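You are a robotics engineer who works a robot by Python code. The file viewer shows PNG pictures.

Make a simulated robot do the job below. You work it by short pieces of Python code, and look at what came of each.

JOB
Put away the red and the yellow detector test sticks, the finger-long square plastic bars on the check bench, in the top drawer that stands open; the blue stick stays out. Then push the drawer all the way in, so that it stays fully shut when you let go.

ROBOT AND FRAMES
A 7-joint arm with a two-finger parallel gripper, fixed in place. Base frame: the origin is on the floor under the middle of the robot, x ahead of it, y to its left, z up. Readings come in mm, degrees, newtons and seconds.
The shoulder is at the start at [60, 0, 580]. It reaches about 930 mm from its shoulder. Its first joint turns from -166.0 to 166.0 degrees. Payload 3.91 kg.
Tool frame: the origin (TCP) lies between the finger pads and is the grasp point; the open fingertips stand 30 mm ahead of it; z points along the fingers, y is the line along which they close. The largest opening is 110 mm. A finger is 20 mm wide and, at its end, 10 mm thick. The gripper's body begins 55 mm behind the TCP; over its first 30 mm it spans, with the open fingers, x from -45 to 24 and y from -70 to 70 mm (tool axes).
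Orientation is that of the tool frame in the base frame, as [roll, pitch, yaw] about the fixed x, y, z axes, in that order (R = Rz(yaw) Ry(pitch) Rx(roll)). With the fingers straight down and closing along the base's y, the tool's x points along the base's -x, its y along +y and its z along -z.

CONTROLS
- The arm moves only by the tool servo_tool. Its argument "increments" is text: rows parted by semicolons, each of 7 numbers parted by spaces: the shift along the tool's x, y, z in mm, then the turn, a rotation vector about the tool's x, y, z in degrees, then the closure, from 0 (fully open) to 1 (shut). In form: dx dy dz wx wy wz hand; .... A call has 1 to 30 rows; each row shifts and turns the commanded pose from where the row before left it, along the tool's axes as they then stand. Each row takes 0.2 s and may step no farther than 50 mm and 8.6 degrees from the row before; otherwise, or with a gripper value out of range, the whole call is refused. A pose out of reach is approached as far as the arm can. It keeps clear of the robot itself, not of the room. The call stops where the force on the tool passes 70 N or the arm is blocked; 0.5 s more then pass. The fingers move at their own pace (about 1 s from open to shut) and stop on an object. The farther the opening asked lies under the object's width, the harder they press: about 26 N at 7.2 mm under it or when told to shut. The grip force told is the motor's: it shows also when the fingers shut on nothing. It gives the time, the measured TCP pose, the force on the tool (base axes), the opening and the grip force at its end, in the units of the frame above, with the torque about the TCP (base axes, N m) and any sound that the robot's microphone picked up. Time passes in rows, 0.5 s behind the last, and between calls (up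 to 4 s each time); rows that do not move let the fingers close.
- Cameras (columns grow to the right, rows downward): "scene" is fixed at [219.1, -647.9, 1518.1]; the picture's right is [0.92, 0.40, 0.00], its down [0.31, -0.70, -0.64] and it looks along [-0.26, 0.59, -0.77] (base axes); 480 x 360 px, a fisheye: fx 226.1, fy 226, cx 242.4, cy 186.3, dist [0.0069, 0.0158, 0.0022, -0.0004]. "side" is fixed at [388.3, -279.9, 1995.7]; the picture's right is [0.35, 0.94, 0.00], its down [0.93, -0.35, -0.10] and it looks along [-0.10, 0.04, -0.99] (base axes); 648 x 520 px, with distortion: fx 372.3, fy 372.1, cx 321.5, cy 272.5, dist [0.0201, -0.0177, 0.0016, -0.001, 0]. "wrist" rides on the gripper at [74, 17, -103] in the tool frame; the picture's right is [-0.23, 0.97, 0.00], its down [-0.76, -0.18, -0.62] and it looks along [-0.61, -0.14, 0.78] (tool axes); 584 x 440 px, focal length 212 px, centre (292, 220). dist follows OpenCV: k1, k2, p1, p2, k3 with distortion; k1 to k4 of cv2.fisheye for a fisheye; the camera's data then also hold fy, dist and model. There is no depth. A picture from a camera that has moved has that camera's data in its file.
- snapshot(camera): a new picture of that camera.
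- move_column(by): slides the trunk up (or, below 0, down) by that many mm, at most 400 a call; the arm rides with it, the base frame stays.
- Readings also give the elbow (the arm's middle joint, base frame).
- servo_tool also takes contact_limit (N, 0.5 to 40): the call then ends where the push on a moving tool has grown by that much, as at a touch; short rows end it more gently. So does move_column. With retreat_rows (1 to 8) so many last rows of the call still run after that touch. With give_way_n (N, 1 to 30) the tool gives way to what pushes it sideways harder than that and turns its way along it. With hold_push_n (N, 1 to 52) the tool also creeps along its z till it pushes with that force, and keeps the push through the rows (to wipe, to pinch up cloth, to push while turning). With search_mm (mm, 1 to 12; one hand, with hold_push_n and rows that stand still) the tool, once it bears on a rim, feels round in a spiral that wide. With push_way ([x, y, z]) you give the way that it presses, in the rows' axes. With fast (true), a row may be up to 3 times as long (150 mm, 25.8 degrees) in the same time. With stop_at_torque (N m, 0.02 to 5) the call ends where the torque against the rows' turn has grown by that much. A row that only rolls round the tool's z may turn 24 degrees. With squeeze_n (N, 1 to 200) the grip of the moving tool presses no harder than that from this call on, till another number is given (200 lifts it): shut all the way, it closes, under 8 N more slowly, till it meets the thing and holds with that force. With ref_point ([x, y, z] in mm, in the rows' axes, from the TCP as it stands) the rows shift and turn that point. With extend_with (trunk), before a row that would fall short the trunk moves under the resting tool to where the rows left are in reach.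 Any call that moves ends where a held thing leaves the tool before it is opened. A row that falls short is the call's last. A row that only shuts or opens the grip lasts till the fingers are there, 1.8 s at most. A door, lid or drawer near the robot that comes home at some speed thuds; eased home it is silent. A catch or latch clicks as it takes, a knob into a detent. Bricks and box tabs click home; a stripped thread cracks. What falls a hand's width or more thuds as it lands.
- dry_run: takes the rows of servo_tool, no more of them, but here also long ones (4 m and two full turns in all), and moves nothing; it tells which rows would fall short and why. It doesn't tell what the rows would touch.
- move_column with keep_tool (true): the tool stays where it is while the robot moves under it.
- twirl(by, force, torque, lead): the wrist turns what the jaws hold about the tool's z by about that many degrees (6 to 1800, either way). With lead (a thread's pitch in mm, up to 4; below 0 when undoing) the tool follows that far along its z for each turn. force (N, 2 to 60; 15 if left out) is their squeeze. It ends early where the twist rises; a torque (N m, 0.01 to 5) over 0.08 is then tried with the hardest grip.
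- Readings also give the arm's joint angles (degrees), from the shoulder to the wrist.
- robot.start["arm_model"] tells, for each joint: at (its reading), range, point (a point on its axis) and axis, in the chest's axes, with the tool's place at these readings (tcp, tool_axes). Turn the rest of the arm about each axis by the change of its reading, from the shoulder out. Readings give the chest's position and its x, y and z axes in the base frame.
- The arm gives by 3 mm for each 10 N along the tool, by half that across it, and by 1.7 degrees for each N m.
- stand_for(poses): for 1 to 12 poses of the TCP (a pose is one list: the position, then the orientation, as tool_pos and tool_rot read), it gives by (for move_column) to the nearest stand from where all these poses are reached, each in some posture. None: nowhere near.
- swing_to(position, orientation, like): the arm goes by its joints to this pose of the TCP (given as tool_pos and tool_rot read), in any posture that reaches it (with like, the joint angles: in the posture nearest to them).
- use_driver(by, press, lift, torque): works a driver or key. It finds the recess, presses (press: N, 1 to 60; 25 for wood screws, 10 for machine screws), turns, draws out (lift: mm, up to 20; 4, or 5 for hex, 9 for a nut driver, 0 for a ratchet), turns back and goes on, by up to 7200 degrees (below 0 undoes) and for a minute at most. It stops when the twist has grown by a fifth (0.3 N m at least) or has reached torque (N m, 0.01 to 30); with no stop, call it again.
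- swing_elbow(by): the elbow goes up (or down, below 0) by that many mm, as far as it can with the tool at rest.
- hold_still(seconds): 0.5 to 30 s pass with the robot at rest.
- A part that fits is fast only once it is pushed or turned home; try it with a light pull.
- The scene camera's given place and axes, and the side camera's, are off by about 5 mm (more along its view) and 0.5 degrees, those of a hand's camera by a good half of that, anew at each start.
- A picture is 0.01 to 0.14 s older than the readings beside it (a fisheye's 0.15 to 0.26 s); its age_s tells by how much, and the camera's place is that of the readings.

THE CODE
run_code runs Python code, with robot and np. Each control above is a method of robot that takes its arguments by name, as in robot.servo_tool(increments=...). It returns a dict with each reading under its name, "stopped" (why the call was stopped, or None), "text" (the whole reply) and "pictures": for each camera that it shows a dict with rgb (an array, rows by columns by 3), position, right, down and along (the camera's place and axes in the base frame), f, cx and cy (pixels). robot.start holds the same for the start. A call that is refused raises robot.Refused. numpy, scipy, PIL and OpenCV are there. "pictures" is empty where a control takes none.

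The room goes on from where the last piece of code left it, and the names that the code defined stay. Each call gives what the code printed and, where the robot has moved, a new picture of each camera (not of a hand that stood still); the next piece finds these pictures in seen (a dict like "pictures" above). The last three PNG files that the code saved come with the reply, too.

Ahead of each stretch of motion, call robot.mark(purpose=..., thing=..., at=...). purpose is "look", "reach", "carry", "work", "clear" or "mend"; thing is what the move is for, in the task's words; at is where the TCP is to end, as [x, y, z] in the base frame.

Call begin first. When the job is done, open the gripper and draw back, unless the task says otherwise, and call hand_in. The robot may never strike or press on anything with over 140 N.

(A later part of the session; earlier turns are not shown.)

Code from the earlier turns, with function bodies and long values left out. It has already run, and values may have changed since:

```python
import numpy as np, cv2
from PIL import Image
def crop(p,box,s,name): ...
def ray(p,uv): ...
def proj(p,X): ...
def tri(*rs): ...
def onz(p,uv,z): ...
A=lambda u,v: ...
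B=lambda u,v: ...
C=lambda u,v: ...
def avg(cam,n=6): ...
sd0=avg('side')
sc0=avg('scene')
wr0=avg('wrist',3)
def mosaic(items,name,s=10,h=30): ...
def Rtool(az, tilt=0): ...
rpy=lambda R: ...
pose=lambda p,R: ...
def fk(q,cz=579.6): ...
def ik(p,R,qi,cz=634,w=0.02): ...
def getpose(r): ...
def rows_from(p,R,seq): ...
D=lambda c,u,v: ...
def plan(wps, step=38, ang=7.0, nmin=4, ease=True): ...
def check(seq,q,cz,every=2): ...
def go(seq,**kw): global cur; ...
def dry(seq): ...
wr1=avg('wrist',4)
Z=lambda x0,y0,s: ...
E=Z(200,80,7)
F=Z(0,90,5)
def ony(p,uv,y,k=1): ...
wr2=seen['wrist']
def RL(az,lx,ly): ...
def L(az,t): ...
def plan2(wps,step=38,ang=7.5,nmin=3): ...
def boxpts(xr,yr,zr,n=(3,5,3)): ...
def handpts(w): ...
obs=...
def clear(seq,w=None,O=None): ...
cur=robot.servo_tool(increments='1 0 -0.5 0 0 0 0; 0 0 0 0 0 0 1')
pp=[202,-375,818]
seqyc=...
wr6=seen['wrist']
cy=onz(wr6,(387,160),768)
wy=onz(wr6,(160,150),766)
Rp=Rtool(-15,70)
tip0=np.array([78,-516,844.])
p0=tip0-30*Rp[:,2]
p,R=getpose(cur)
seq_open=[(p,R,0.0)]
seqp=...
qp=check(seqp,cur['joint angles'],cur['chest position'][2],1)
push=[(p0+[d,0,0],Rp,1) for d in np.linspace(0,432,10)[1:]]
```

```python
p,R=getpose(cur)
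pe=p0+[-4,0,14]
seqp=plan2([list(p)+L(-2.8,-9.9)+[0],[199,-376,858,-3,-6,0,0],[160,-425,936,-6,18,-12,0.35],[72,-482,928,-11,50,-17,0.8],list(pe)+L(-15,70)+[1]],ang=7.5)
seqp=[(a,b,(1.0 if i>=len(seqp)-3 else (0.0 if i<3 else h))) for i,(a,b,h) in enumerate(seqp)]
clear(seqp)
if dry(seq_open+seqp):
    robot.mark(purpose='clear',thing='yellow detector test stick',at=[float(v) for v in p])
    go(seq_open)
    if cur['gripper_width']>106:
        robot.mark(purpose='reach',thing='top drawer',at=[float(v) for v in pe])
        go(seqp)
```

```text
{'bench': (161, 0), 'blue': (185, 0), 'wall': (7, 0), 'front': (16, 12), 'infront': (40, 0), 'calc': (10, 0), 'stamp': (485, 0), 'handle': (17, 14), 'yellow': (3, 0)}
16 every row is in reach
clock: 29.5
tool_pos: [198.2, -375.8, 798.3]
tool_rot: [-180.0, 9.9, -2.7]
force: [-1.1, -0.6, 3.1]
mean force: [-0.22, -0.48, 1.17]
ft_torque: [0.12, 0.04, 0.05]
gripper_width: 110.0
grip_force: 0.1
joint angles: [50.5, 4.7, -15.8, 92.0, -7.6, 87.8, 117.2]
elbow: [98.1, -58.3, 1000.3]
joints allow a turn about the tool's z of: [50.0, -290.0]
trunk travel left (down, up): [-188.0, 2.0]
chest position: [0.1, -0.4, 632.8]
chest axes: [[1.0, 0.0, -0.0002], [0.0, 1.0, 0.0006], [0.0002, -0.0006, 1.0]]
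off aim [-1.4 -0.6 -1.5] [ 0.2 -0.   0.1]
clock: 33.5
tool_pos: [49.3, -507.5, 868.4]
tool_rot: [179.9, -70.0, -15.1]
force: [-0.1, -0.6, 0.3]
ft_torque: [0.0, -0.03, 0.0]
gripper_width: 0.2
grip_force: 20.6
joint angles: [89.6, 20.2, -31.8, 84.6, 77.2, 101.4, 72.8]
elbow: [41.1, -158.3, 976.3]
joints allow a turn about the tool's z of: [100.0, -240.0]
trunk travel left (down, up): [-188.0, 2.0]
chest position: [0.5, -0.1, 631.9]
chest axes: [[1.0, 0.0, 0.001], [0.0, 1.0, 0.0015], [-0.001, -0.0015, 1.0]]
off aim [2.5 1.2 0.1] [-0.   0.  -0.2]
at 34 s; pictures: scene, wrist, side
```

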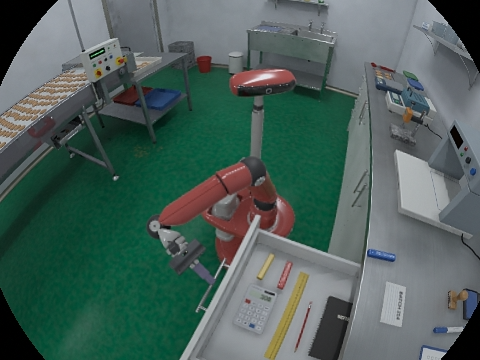

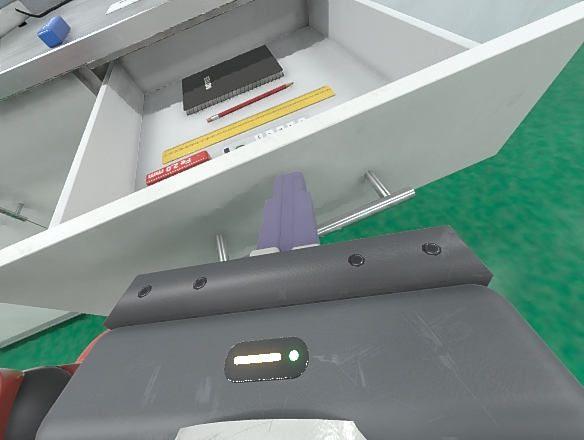

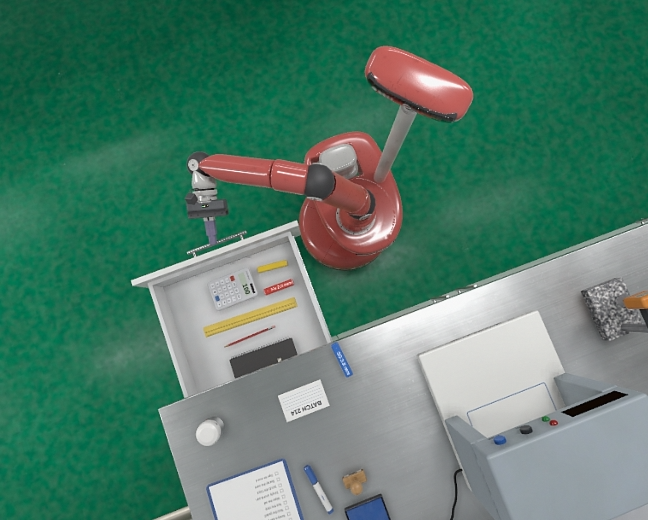

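```python
wr7=avg('wrist',3);sd7=seen['side'];sc7=seen['scene']
crop(wr7,(0,0,450,280),3,'a.png')
print('handle end',tri(ray(wr7,(414,191)),ray(sd0,A(268,212))),ony(wr7,(414,191),60,0),ony(wr7,(340,223),60,0))
print('post feet',ony(wr7,(367,174),99,0),ony(wr7,(219,237),99,0))
print('front top edge',ony(wr7,(0,267),99,0),ony(wr7,(292,140),99,0),ony(wr7,(583,28),99,0),'bottom',ony(wr7,(496,155),99,0))
# cabinet face: the seam between the drawers and the next door, seen from three wrist views
def plane(p,a,b):
    o,d=ray(p,a);n=np.cross(d,ray(p,b)[1]);n/=np.linalg.norm(n);return n,n@o
for x in (500,505,510,515): print(x,ony(wr0,(253,152),x,0),ony(wr0,(215,258),x,0),ony(wr1,F(885,167),x,0),ony(wr1,F(820,397),x,0),'post',ony(wr0,(164,220),x,0),ony(wr1,F(740,262),x,0),ony(wr2,Z(0,120,4)(624,251),x,0))
```

```text
handle end (array([  60.4, -617.2,  807.8]), [2.7, 2.7]) [  60.  -613.2  809.6] [  60.  -544.   808.9]
post feet [  99.  -591.7  806.1] [  99.  -435.3  806.4]
front top edge [  99.  -305.9  875. ] [  99.  -528.8  876.7] [  99.  -758.5  866.8] bottom [  99.  -772.9  736.6]
500 [ 500.  -239.2  188.7] [ 500.  -232.3  687.4] [ 500.  -195.5  654.8] [ 500.  -192.6  780.8] post [ 500.  -416.3  529.1] [ 500.  -361.2  580.8] [ 500.  -333.1  606.6]
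505 [ 505.  -243.4  173.3] [ 505.  -236.3  682.3] [ 505.  -211.9  634.5] [ 505.  -209.   766.9] post [ 505.  -424.1  520.7] [ 505.  -386.1  556.7] [ 505.  -369.1  572.4]
510 [ 510.  -247.5  157.9] [ 510.  -240.3  677.2] [ 510.  -228.4  614.2] [ 510.  -225.3  753. ] post [ 510.  -431.9  512.4] [ 510.  -411.   532.6] [ 510.  -405.2  538.2]
515 [ 515.  -251.7  142.5] [ 515.  -244.3  672.1] [ 515.  -244.8  593.9] [ 515.  -241.6  739.1] post [ 515.  -439.7  504. ] [ 515.  -435.9  508.5] [ 515.  -441.3  504. ]
at 34 s; pictures: a.png
```

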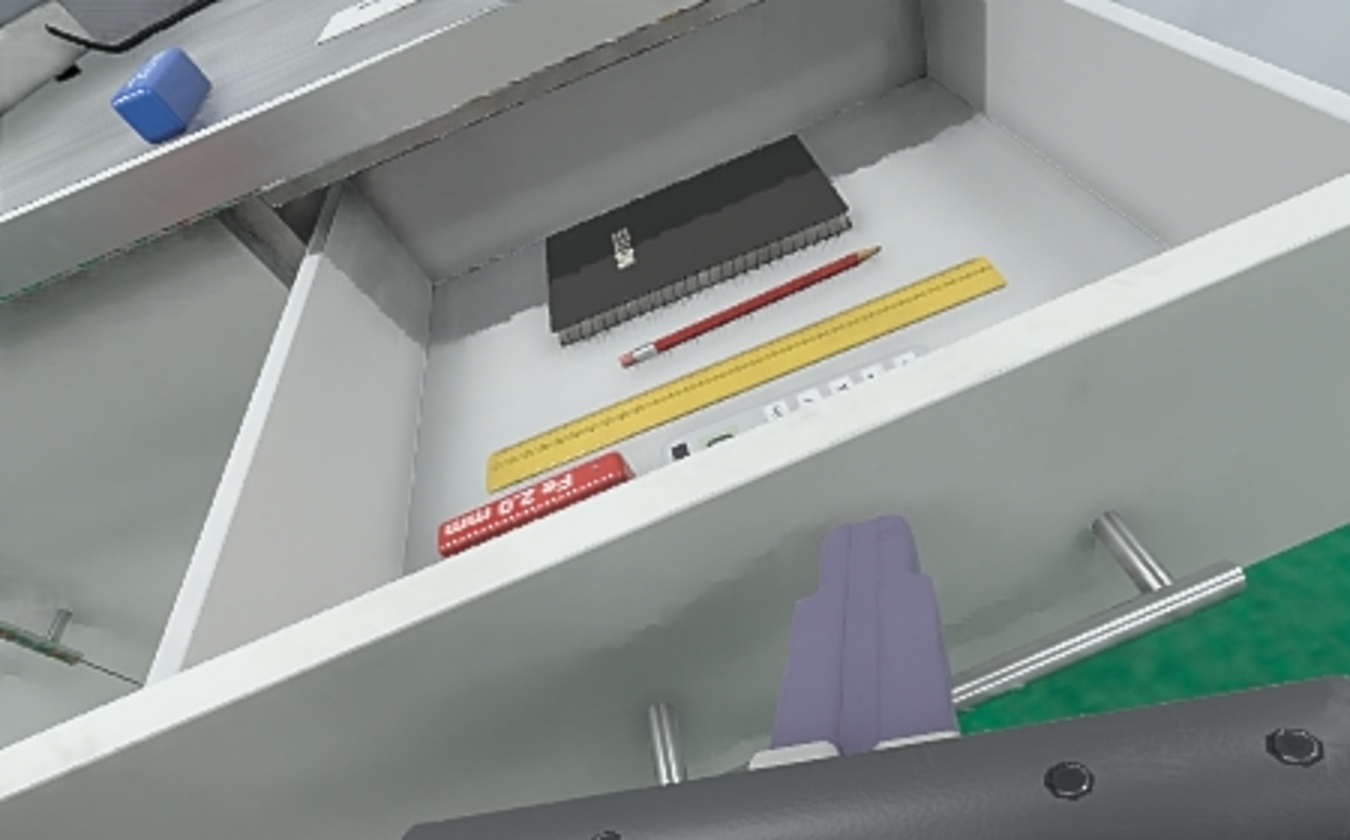

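```python
p,R=getpose(cur)
pts=[(52,860),(57,850),(62,845),(67,844),(75,844),(89,844),(110,844)]
x=110
for s in [27]*10+[24,20,15,10,6]:
    x+=s;pts.append((x,844))
seq=[(np.array([a,-508,b],float),Rp,1.0) for a,b in pts]
if dry(seq):
    robot.mark(purpose='work',thing='top drawer',at=[482,-508,844])
    go(seq)
```

```text
22 every row is in reach
clock: 38.3
tool_pos: [454.4, -508.6, 844.0]
tool_rot: [-180.0, -70.0, -15.3]
force: [-3.7, -0.4, 1.5]
ft_torque: [0.03, 0.01, 0.0]
gripper_width: 0.2
grip_force: 20.8
joint angles: [53.1, 19.9, -16.2, 86.6, 82.3, 52.1, 85.3]
elbow: [149.8, -136.6, 969.7]
joints allow a turn about the tool's z of: [80.0, -260.0]
trunk travel left (down, up): [-188.0, 2.0]
chest position: [0.4, -0.4, 632.8]
chest axes: [[1.0, 0.0, -0.0005], [0.0, 1.0, 0.0013], [0.0005, -0.0013, 1.0]]
off aim [-0.6 -0.6  0. ] [ 0.  -0.  -0.3]
at 38 s; pictures: scene, wrist, side
```

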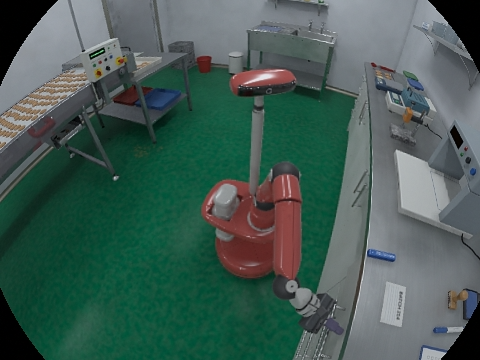

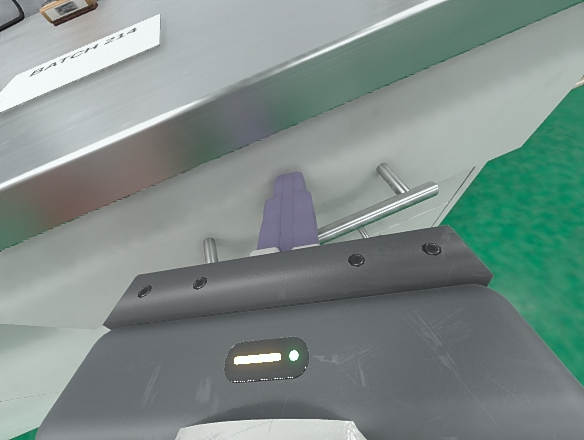

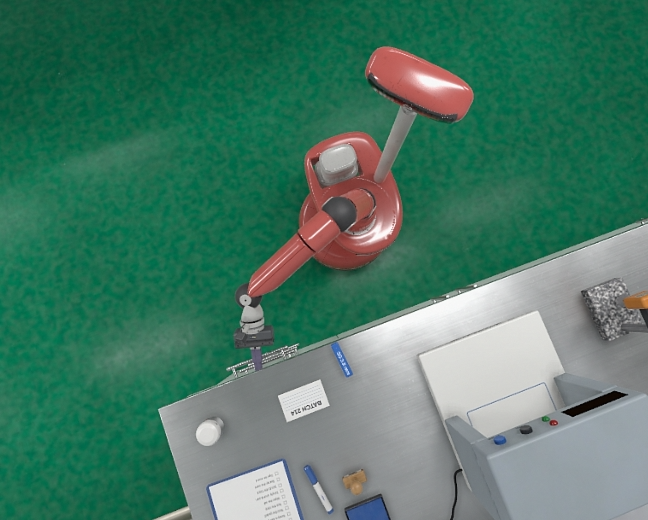

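```python
p,R=getpose(cur)
d=np.cumsum([5,5,5,4,4,3,3,3,2,2,2,2,2,2])
go([(p+[v,0,0],R,1.0) for v in d],contact_limit=20)
```

```text
clock: 41.4
tool_pos: [484.6, -508.1, 842.6]
tool_rot: [179.5, -69.2, -14.4]
force: [-5.3, 2.5, -1.6]
ft_torque: [0.03, 0.05, 0.09]
gripper_width: 0.2
grip_force: 20.4
joint angles: [51.0, 22.1, -15.7, 83.0, 80.8, 50.0, 88.2]
elbow: [161.5, -140.7, 966.3]
joints allow a turn about the tool's z of: [80.0, -260.0]
trunk travel left (down, up): [-188.0, 2.0]
chest position: [0.5, -0.4, 632.8]
chest axes: [[1.0, 0.0004, -0.0004], [-0.0004, 1.0, 0.0011], [0.0004, -0.0011, 1.0]]
heard: click
stopped in row 13: the force on the tool changed by as much as was asked; the commanded pose now lies on the row's line, as far along as the tool got
off aim [-13.8   0.5  -1.4] [0.  0.8 0.4]
at 41 s; pictures: scene, wrist, side
```

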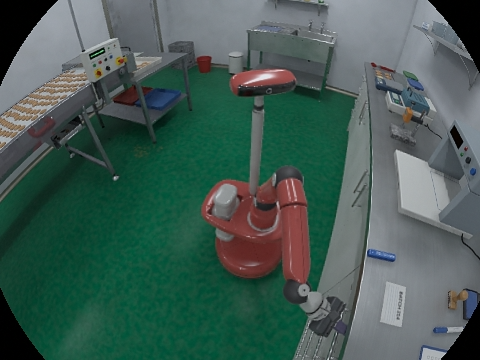

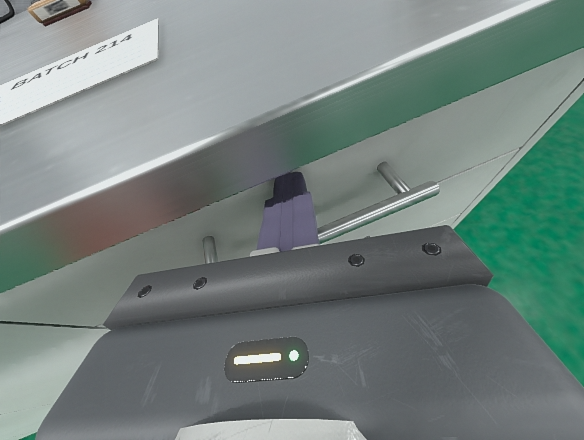

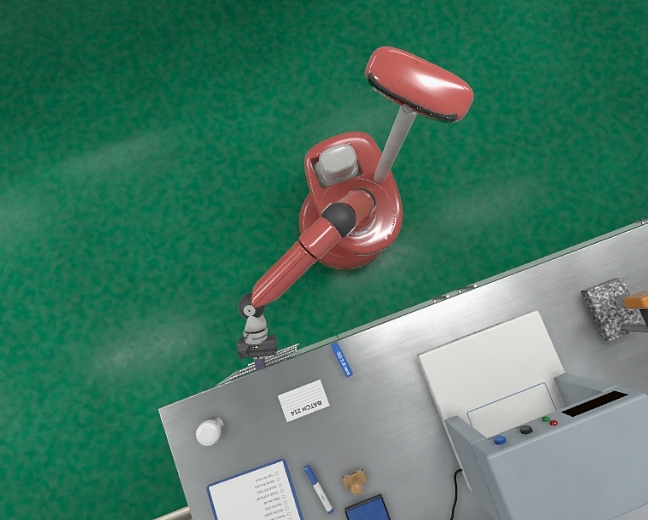

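```python
wr8=seen['wrist'];sd8=seen['side'];sc8=seen['scene']
p,R=getpose(cur)
end=p+[-120,8,15]
seq=[(p+[-8,0,0],R,1.0),(p+[-28,1,3],R,0.7),(p+[-58,3,7],R,0.3),(p+[-88,6,11],R,0.0),(p+[-110,7,14],R,0.0),(end,R,0.0)]
robot.mark(purpose='clear',thing='top drawer',at=[float(v) for v in end])
go(seq)
wr9=avg('wrist',3);sd9=avg('side',3);sc9=avg('scene',3)
crop(wr9,(0,0,584,340),2,'a.png')
Image.fromarray(np.hstack([np.array(Image.fromarray(q['rgb']).crop((150,310,390,520)).resize((720,630),Image.BICUBIC)) for q in (sd0,sd9)])).save('b.png')
crop(wr8,(340,40,584,250),4,'c.png')
```

```text
clock: 43.7
tool_pos: [364.6, -499.5, 857.8]
tool_rot: [179.9, -69.8, -14.9]
force: [-1.2, 0.4, 0.2]
ft_torque: [0.01, -0.02, 0.0]
gripper_width: 110.0
grip_force: 0.1
joint angles: [59.1, 13.7, -19.4, 93.2, 80.4, 60.8, 82.1]
elbow: [113.0, -112.3, 988.4]
joints allow a turn about the tool's z of: [90.0, -250.0]
trunk travel left (down, up): [-188.0, 2.0]
chest position: [0.3, -0.3, 632.8]
chest axes: [[1.0, 0.0, -0.0004], [0.0, 1.0, 0.0012], [0.0004, -0.0012, 1.0]]
off aim [0.  0.6 0.2] [-0.  -0.6 -0.1]
at 44 s; pictures: scene, wrist, side, a.png, b.png, c.png
```

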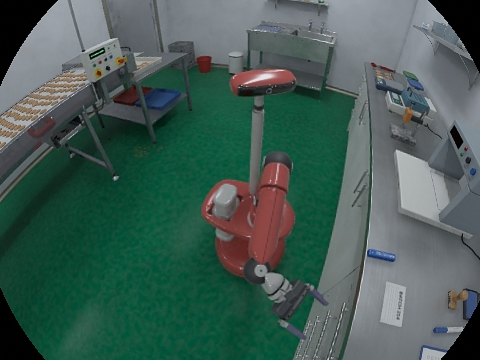

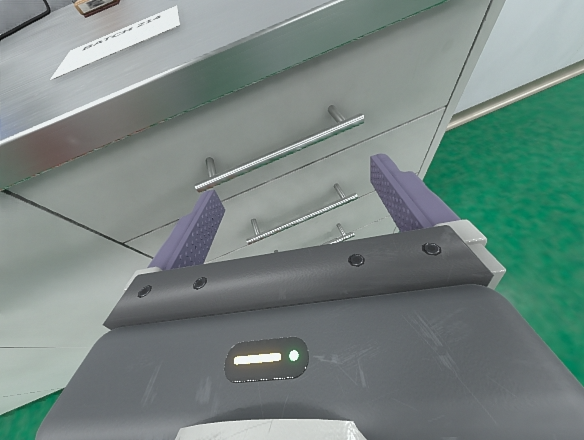

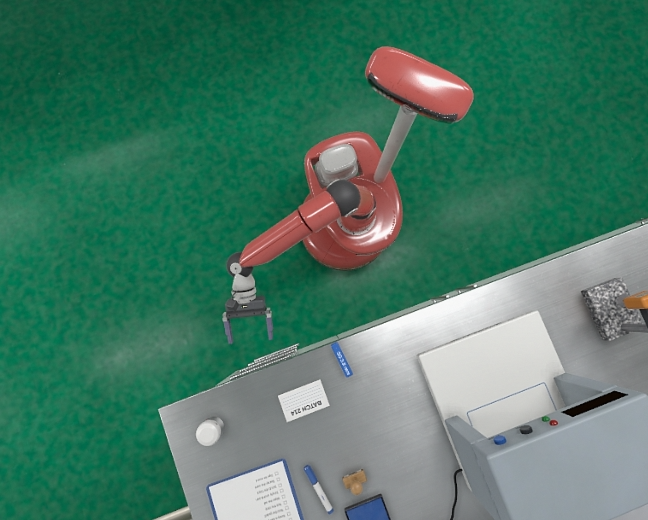

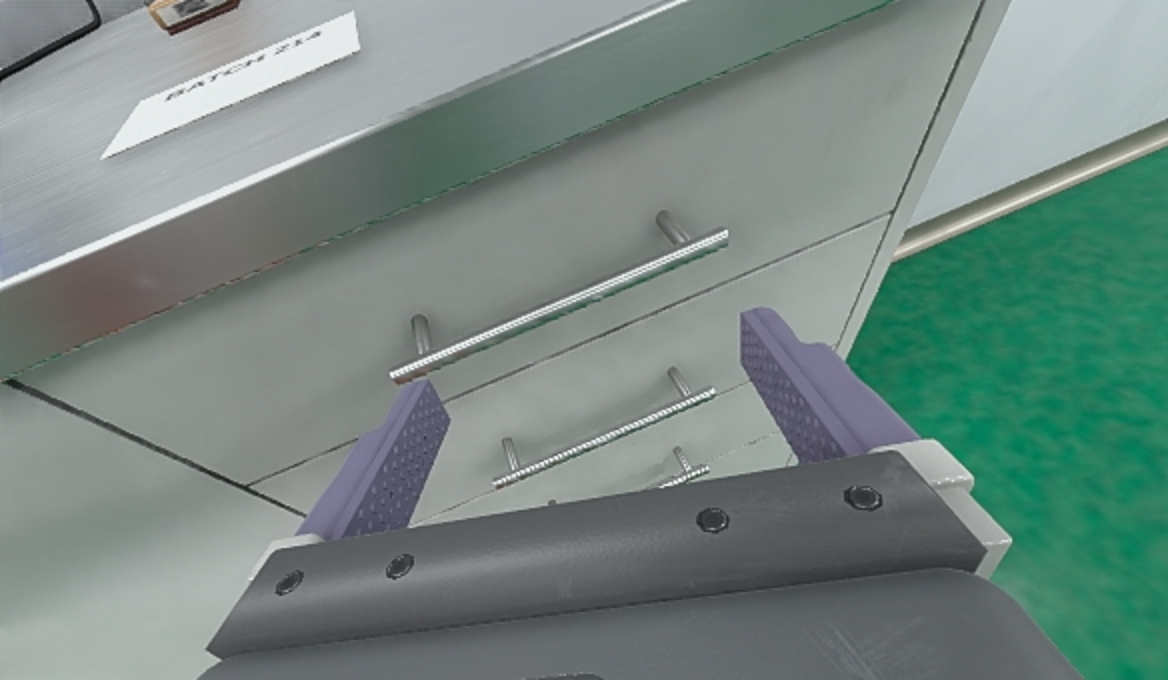

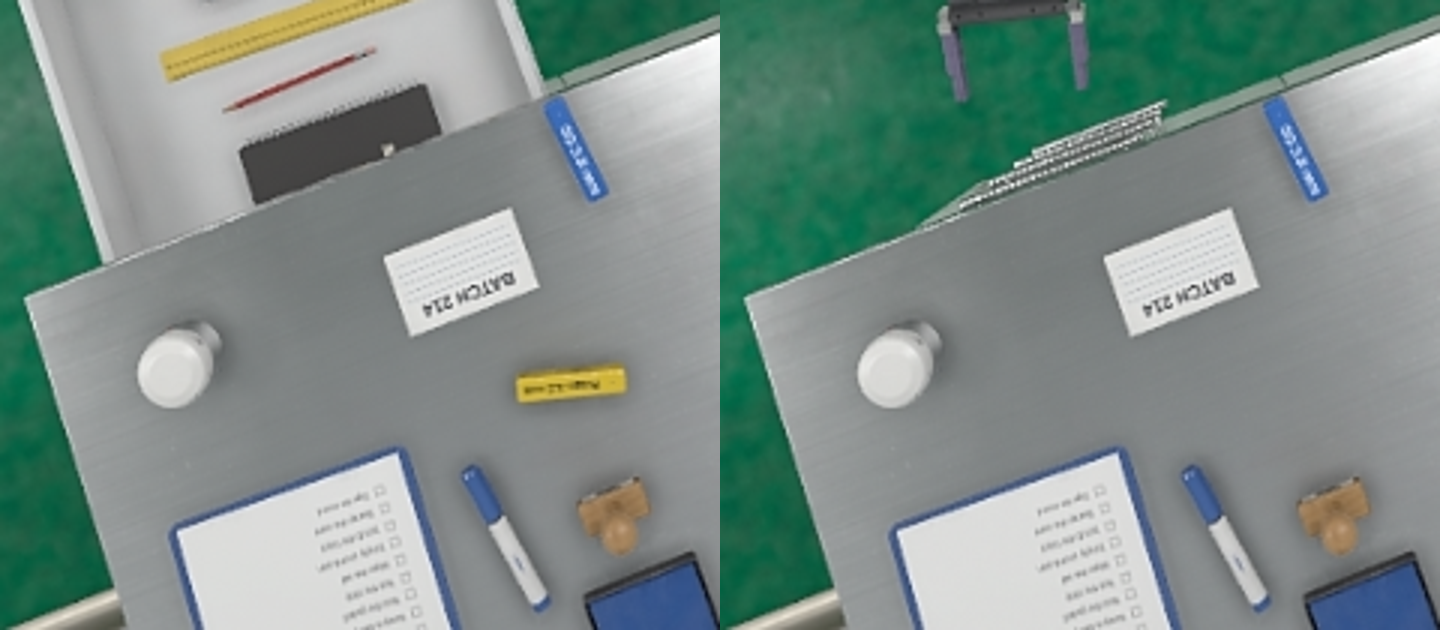

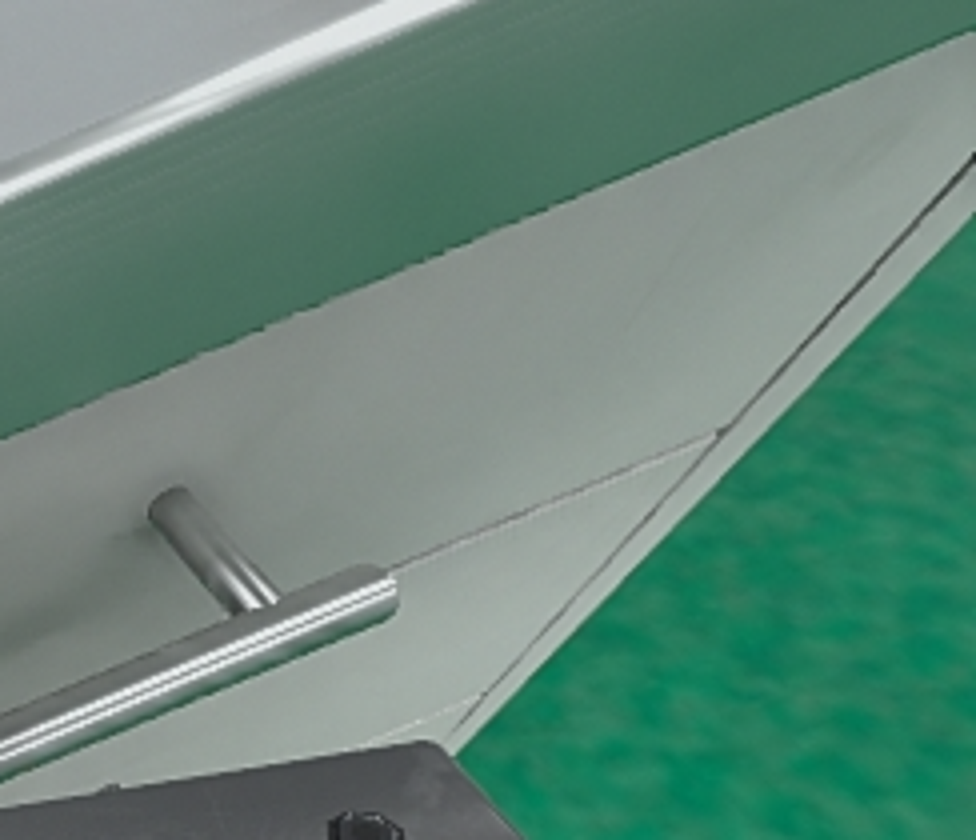

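Request:
hand_in()

```text
Handed in.
```

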